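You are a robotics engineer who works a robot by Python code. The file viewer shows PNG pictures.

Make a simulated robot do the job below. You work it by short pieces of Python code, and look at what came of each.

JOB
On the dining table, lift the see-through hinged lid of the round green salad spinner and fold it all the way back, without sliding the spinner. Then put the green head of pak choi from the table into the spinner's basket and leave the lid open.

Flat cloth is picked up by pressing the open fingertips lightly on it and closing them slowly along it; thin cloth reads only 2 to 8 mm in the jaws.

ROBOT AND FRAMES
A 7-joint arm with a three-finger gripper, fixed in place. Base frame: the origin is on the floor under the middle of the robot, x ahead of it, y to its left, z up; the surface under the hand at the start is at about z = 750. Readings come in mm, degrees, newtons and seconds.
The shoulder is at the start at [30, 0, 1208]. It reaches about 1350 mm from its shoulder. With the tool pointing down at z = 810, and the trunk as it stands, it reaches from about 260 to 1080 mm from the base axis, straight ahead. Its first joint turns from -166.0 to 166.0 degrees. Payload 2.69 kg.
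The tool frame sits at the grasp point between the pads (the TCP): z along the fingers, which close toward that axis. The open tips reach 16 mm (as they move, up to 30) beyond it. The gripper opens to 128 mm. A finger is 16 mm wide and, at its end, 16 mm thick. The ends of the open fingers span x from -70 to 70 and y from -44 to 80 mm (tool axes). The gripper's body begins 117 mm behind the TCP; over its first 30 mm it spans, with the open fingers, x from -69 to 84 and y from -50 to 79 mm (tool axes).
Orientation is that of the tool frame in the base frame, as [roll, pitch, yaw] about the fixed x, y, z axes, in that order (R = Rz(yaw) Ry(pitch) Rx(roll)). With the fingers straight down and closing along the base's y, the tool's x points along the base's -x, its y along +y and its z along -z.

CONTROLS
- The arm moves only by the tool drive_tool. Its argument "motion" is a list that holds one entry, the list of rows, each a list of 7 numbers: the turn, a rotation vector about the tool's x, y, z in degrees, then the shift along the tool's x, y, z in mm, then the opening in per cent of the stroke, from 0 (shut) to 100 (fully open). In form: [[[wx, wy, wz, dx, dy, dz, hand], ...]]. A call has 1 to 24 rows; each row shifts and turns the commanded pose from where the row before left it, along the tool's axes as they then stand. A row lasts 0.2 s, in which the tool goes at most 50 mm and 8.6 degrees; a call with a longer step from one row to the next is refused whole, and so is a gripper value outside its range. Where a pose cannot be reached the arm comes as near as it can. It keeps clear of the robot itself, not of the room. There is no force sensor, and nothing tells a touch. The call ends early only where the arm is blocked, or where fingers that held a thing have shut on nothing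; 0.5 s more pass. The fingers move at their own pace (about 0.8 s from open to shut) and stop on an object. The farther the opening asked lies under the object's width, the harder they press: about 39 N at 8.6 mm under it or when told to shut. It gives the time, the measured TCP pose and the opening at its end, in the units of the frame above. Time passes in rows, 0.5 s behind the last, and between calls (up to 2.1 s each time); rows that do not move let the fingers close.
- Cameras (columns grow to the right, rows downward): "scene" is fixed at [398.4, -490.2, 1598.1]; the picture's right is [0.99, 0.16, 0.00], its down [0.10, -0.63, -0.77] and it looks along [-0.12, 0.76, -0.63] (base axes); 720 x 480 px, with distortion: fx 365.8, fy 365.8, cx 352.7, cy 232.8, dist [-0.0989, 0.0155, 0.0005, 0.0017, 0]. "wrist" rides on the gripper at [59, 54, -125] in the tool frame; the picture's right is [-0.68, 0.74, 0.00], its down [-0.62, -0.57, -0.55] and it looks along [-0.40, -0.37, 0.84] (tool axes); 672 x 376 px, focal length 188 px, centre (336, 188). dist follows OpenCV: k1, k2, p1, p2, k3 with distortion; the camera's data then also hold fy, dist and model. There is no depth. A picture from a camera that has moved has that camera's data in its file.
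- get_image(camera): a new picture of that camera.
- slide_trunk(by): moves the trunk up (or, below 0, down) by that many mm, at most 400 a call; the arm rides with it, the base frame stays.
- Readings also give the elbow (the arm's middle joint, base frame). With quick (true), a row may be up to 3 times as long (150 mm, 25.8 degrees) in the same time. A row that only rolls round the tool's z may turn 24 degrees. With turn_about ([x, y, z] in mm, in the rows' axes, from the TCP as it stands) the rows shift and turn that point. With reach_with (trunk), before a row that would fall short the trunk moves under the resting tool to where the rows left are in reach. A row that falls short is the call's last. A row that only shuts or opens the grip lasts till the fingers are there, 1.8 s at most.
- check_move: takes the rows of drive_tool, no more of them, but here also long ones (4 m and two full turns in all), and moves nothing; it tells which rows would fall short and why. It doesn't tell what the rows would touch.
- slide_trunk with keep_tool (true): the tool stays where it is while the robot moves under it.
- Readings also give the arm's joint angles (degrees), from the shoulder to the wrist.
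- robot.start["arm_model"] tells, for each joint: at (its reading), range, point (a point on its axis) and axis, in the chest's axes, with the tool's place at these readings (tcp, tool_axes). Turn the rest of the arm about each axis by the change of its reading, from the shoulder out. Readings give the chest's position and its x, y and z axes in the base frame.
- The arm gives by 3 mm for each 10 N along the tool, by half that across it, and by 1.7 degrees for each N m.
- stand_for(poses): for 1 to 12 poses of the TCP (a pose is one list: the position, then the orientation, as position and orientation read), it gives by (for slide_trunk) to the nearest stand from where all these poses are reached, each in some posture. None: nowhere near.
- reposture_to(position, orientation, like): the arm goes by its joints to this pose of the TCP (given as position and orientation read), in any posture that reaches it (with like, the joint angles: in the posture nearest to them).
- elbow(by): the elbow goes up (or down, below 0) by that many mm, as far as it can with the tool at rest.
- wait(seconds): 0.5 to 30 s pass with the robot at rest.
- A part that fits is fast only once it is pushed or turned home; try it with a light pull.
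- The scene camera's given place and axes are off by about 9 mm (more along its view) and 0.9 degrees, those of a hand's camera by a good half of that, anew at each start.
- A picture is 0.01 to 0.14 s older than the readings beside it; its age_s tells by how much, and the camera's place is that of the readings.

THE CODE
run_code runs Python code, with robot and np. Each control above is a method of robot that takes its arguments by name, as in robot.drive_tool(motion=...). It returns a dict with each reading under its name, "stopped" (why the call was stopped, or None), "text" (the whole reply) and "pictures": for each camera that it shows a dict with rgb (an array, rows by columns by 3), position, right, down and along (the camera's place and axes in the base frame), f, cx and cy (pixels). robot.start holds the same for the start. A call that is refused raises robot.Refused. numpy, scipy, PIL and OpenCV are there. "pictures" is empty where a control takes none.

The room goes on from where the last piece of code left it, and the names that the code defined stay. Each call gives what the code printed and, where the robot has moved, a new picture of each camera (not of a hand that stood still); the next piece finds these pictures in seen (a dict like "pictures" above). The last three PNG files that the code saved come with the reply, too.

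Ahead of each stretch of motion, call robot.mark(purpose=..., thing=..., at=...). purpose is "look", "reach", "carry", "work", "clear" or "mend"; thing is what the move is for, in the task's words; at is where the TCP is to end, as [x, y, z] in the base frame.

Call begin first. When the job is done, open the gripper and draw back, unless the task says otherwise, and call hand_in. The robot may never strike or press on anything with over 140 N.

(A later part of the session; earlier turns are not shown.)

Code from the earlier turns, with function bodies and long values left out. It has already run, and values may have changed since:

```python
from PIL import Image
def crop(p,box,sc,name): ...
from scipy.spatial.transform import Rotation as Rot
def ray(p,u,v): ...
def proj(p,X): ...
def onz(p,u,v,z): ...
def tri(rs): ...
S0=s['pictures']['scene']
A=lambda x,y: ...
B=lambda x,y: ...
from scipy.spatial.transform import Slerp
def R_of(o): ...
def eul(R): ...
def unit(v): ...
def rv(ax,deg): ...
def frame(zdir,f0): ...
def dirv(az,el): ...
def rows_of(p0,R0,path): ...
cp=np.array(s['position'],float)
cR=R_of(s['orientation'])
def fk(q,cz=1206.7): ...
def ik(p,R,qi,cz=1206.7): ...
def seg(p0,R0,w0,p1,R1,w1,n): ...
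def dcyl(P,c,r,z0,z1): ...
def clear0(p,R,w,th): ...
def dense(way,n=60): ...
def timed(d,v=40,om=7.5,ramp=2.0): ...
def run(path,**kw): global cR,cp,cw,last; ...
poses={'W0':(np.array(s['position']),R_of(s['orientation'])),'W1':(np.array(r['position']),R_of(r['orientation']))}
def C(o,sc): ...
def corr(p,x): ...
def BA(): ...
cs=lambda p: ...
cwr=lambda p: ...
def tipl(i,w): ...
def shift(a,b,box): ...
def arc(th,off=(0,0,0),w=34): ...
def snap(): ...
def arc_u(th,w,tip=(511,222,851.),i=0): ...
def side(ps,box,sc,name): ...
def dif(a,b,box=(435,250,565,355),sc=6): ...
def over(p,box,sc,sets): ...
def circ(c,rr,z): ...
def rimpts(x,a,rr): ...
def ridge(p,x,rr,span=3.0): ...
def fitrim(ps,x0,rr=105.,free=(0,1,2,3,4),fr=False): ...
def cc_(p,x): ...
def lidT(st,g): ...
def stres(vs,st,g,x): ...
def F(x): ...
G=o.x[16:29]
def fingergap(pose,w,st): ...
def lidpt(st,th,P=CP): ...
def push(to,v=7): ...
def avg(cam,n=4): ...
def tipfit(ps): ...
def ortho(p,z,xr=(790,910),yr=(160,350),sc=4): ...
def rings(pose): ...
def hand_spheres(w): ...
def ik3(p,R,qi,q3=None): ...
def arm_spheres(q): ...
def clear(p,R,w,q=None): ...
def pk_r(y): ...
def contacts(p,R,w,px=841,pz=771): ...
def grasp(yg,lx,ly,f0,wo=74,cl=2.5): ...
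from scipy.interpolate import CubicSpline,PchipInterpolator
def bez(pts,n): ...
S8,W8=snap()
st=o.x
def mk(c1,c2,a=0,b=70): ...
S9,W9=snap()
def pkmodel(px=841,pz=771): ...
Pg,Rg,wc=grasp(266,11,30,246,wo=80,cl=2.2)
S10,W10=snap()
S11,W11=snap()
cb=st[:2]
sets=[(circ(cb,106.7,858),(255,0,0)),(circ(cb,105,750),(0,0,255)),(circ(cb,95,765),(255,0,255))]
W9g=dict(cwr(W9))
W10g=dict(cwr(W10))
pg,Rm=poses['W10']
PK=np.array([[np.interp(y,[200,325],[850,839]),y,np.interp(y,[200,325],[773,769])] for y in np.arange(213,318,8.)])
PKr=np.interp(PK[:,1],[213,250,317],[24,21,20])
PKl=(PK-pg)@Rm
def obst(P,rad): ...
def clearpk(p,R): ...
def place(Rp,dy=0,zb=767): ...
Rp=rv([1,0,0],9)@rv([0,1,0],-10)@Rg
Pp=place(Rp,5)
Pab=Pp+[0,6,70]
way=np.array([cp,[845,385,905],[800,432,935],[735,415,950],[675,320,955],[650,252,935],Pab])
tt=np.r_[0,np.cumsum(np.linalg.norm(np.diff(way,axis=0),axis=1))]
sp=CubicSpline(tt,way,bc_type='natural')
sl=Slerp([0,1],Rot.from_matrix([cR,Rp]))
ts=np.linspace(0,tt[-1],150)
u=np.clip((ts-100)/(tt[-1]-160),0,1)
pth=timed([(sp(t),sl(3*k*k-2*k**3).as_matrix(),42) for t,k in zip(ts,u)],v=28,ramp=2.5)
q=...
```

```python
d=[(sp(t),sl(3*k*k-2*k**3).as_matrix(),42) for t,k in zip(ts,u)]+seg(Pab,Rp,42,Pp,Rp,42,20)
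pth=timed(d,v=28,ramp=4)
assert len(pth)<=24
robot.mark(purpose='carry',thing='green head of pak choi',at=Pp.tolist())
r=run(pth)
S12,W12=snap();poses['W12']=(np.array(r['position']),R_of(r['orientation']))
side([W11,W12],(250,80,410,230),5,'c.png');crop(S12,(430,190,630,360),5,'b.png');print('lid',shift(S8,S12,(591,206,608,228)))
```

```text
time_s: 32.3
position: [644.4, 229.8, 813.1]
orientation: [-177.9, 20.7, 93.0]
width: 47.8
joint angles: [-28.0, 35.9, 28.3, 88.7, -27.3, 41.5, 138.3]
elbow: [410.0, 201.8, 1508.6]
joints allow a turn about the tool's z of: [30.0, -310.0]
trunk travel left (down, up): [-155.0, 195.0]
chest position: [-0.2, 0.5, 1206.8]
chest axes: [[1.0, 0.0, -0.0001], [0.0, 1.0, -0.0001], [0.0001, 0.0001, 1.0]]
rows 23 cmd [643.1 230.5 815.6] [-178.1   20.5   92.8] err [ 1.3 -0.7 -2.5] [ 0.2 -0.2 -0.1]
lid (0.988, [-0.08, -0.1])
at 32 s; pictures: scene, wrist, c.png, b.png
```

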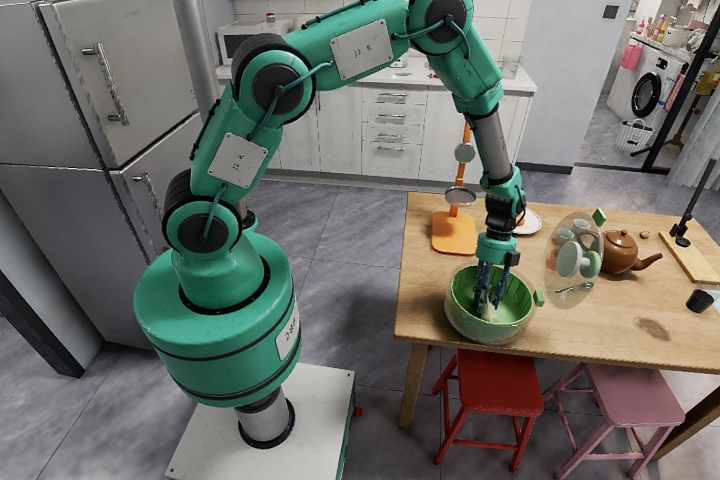

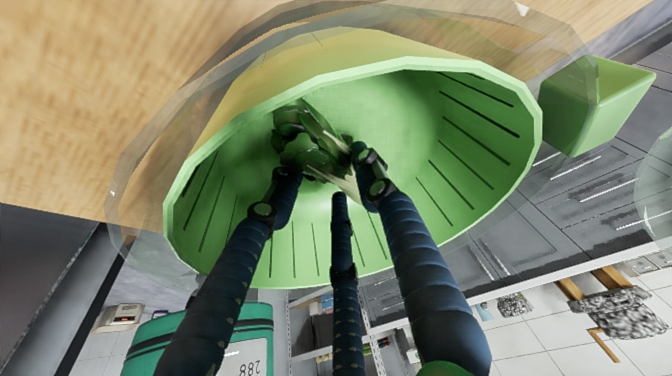

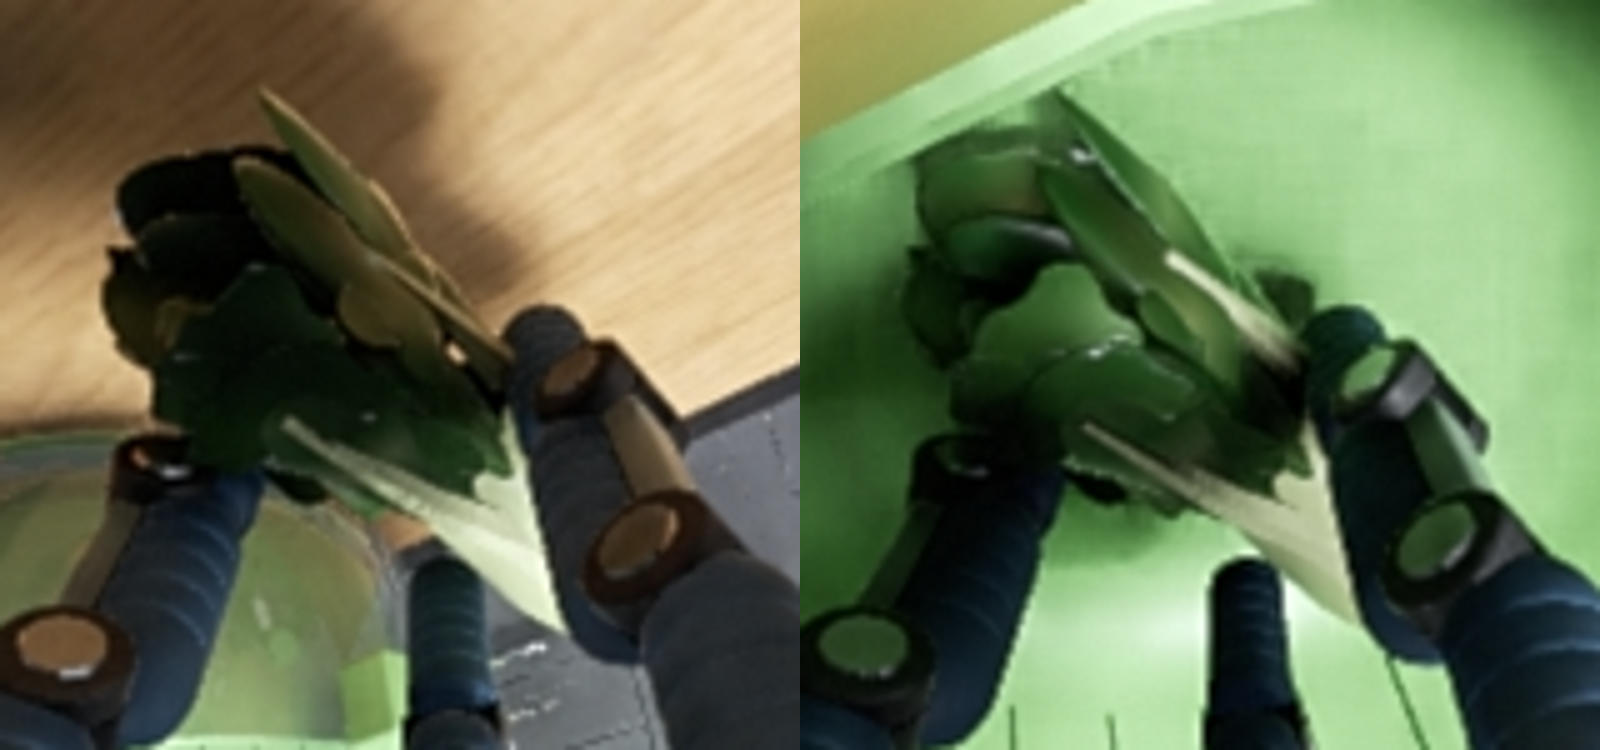

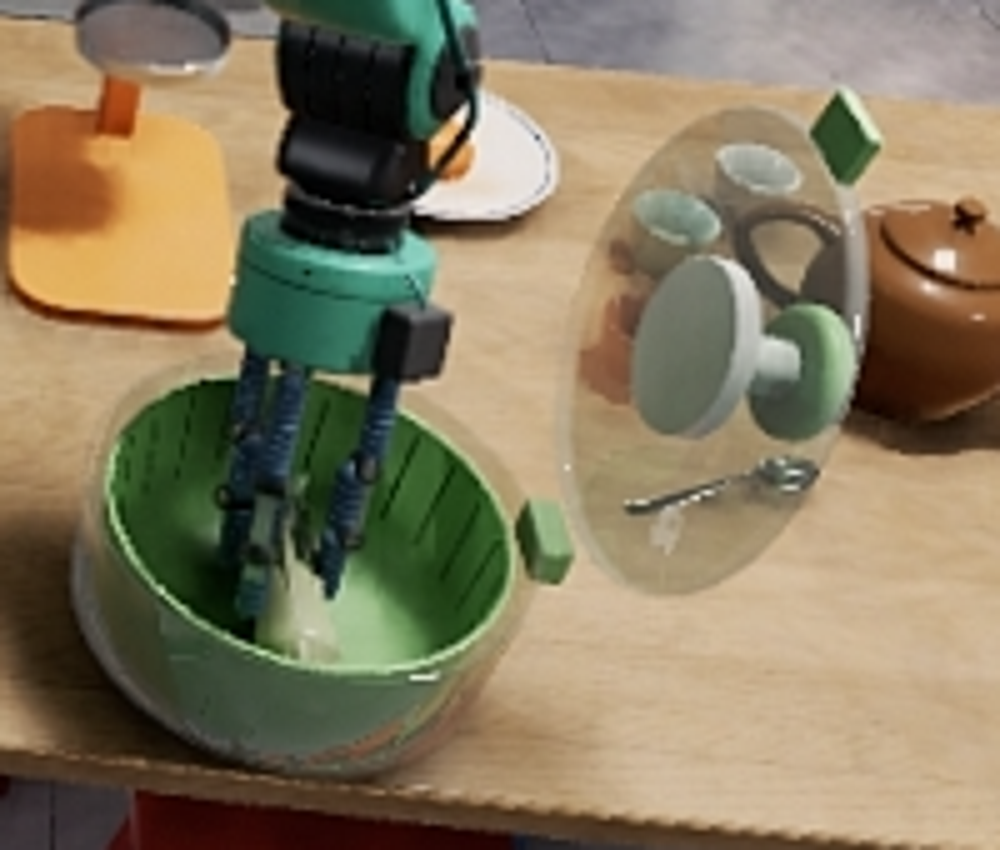

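```python
Pe=Pp-215*Rp[:,2]+[-25,-15,0]
up=timed([(p,Rp,w) for p,w in zip(bez([Pp,Pp-120*Rp[:,2],Pe],50),np.interp(np.linspace(0,1,50),[0,.45,.9,1],[74,74,128,128]))],v=32,ramp=2.5)
pth=[(cp,cR,w) for w in(50,58,68,74,74)]+up
print(np.min([clear(p,R,w)[:4] for p,R,w in pth],0))
robot.mark(purpose='clear',thing='green head of pak choi',at=Pe.tolist())
r=run(pth)
S13,W13=snap()
print('lid',shift(S8,S13,(591,206,608,228)),'bowl start/now',fitrim([cs(S0)],[647,215,858,0,0],G[11],free=(0,1))[0][:2],fitrim([cs(S13)],[651,216,858,0,0],G[11],free=(0,1))[0][:2])
crop(S13,(430,170,630,360),5,'b.png');crop(W13,(220,40,480,260),4,'c.png')
Image.fromarray(dif(S0,S13,(390,80,720,380),3)).save('a.png')
```

```text
[  6.1  47.7  63.6 105.6]
time_s: 36.3
position: [622.5, 291.6, 1015.6]
orientation: [-178.3, 20.4, 92.8]
width: 125.9
joint angles: [-33.1, 24.5, 19.6, 94.1, -20.2, 55.6, 134.1]
elbow: [316.3, 188.5, 1628.1]
joints allow a turn about the tool's z of: [40.0, -300.0]
trunk travel left (down, up): [-155.0, 195.0]
chest position: [0.4, -1.0, 1212.1]
chest axes: [[1.0, 0.0, 0.0], [0.0, 1.0, -0.0001], [0.0, 0.0001, 1.0]]
rows 15 cmd [ 621.3  290.9 1017. ] [-178.1   20.5   92.8] err [ 1.2  0.7 -1.4] [-0.2  0.1  0. ]
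lid (0.987, [-0.08, -0.1]) bowl start/now [647.  215.7] [651.  216.1]
at 36 s; pictures: scene, wrist, b.png, c.png, a.png
```

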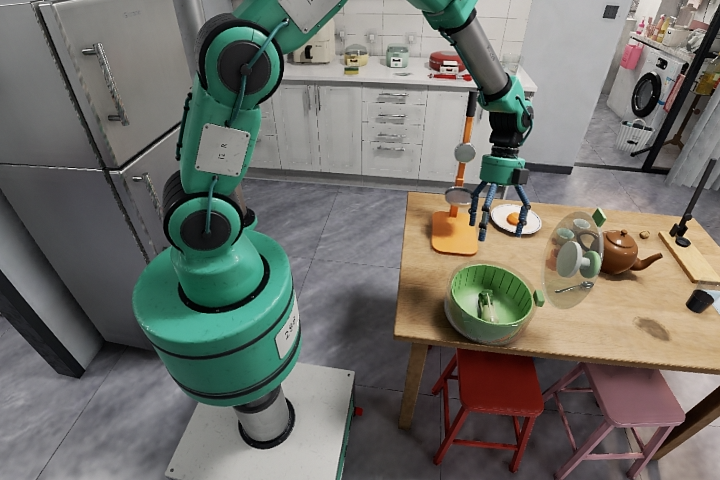

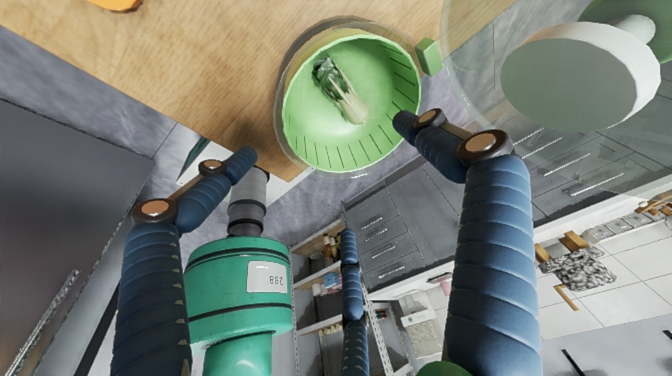

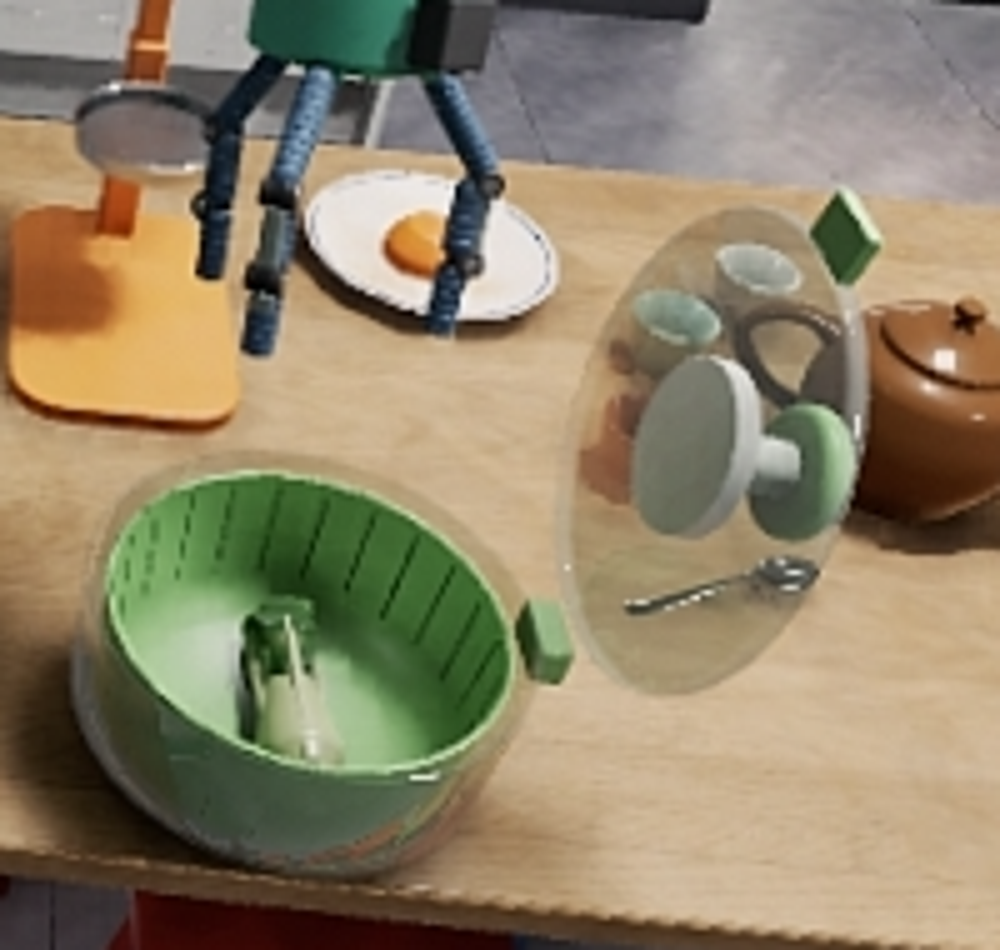

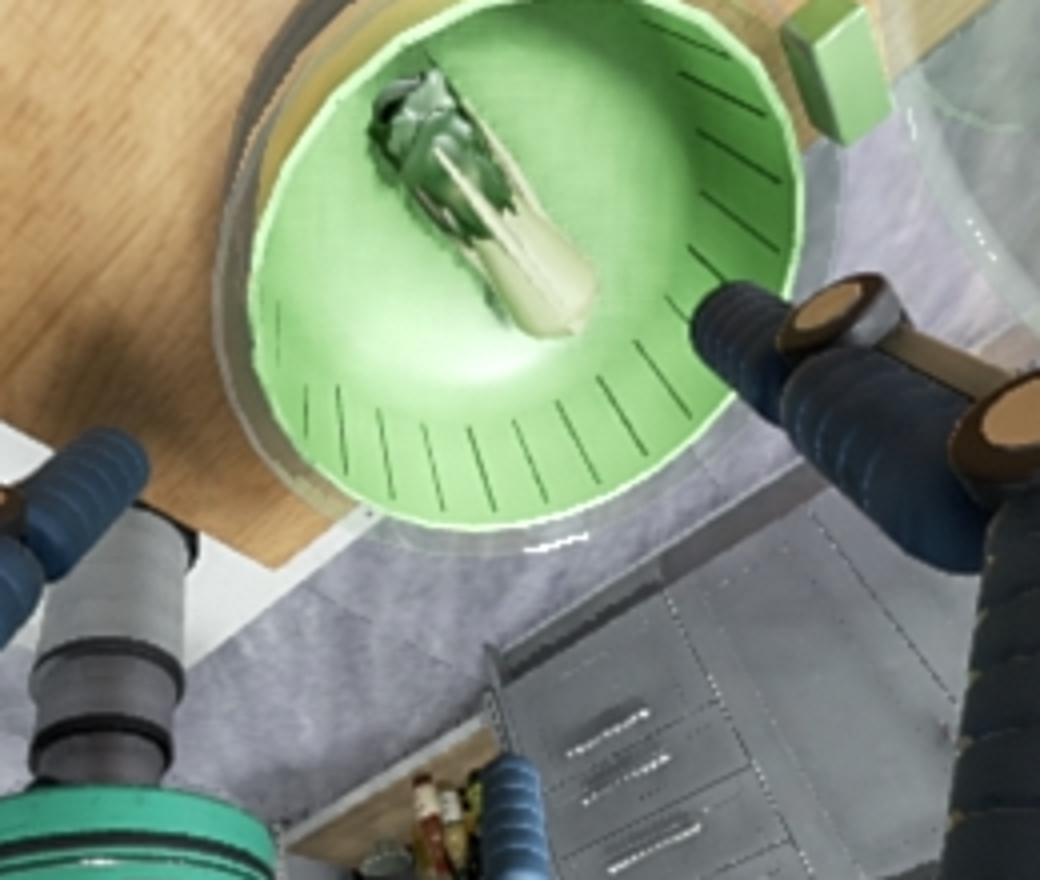

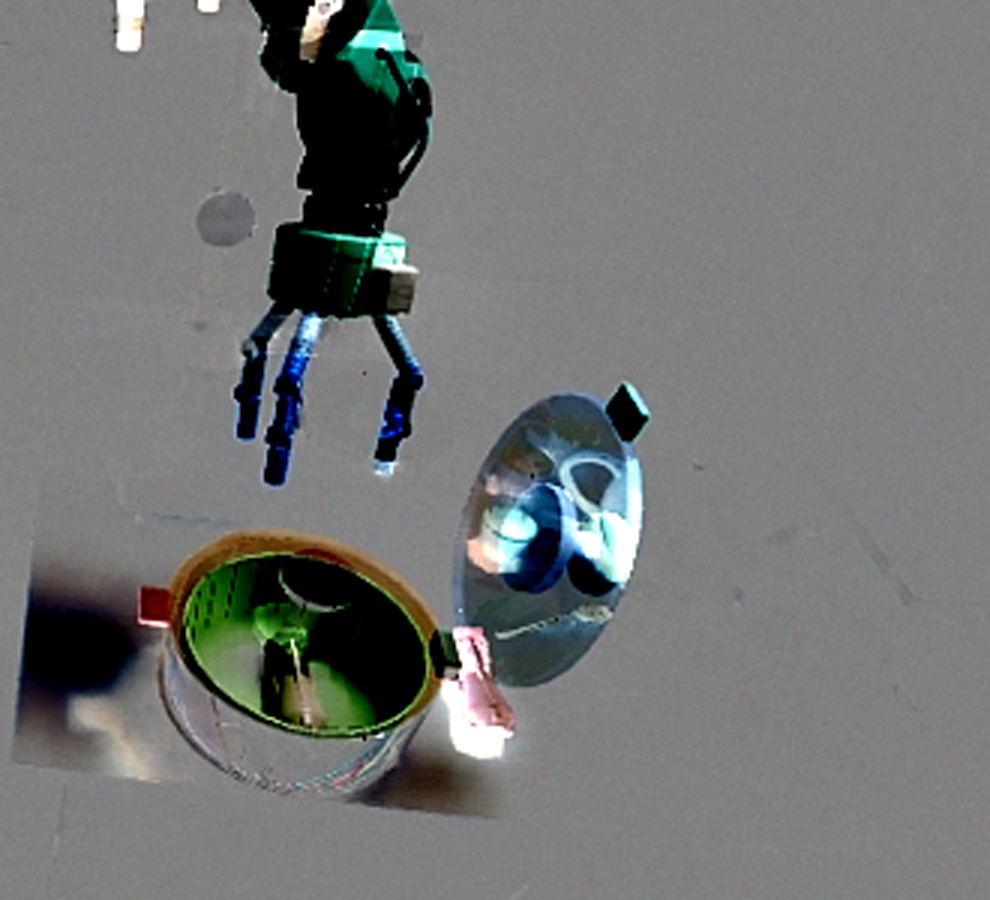

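Request:
hand_in()

```text
Handed in.
```

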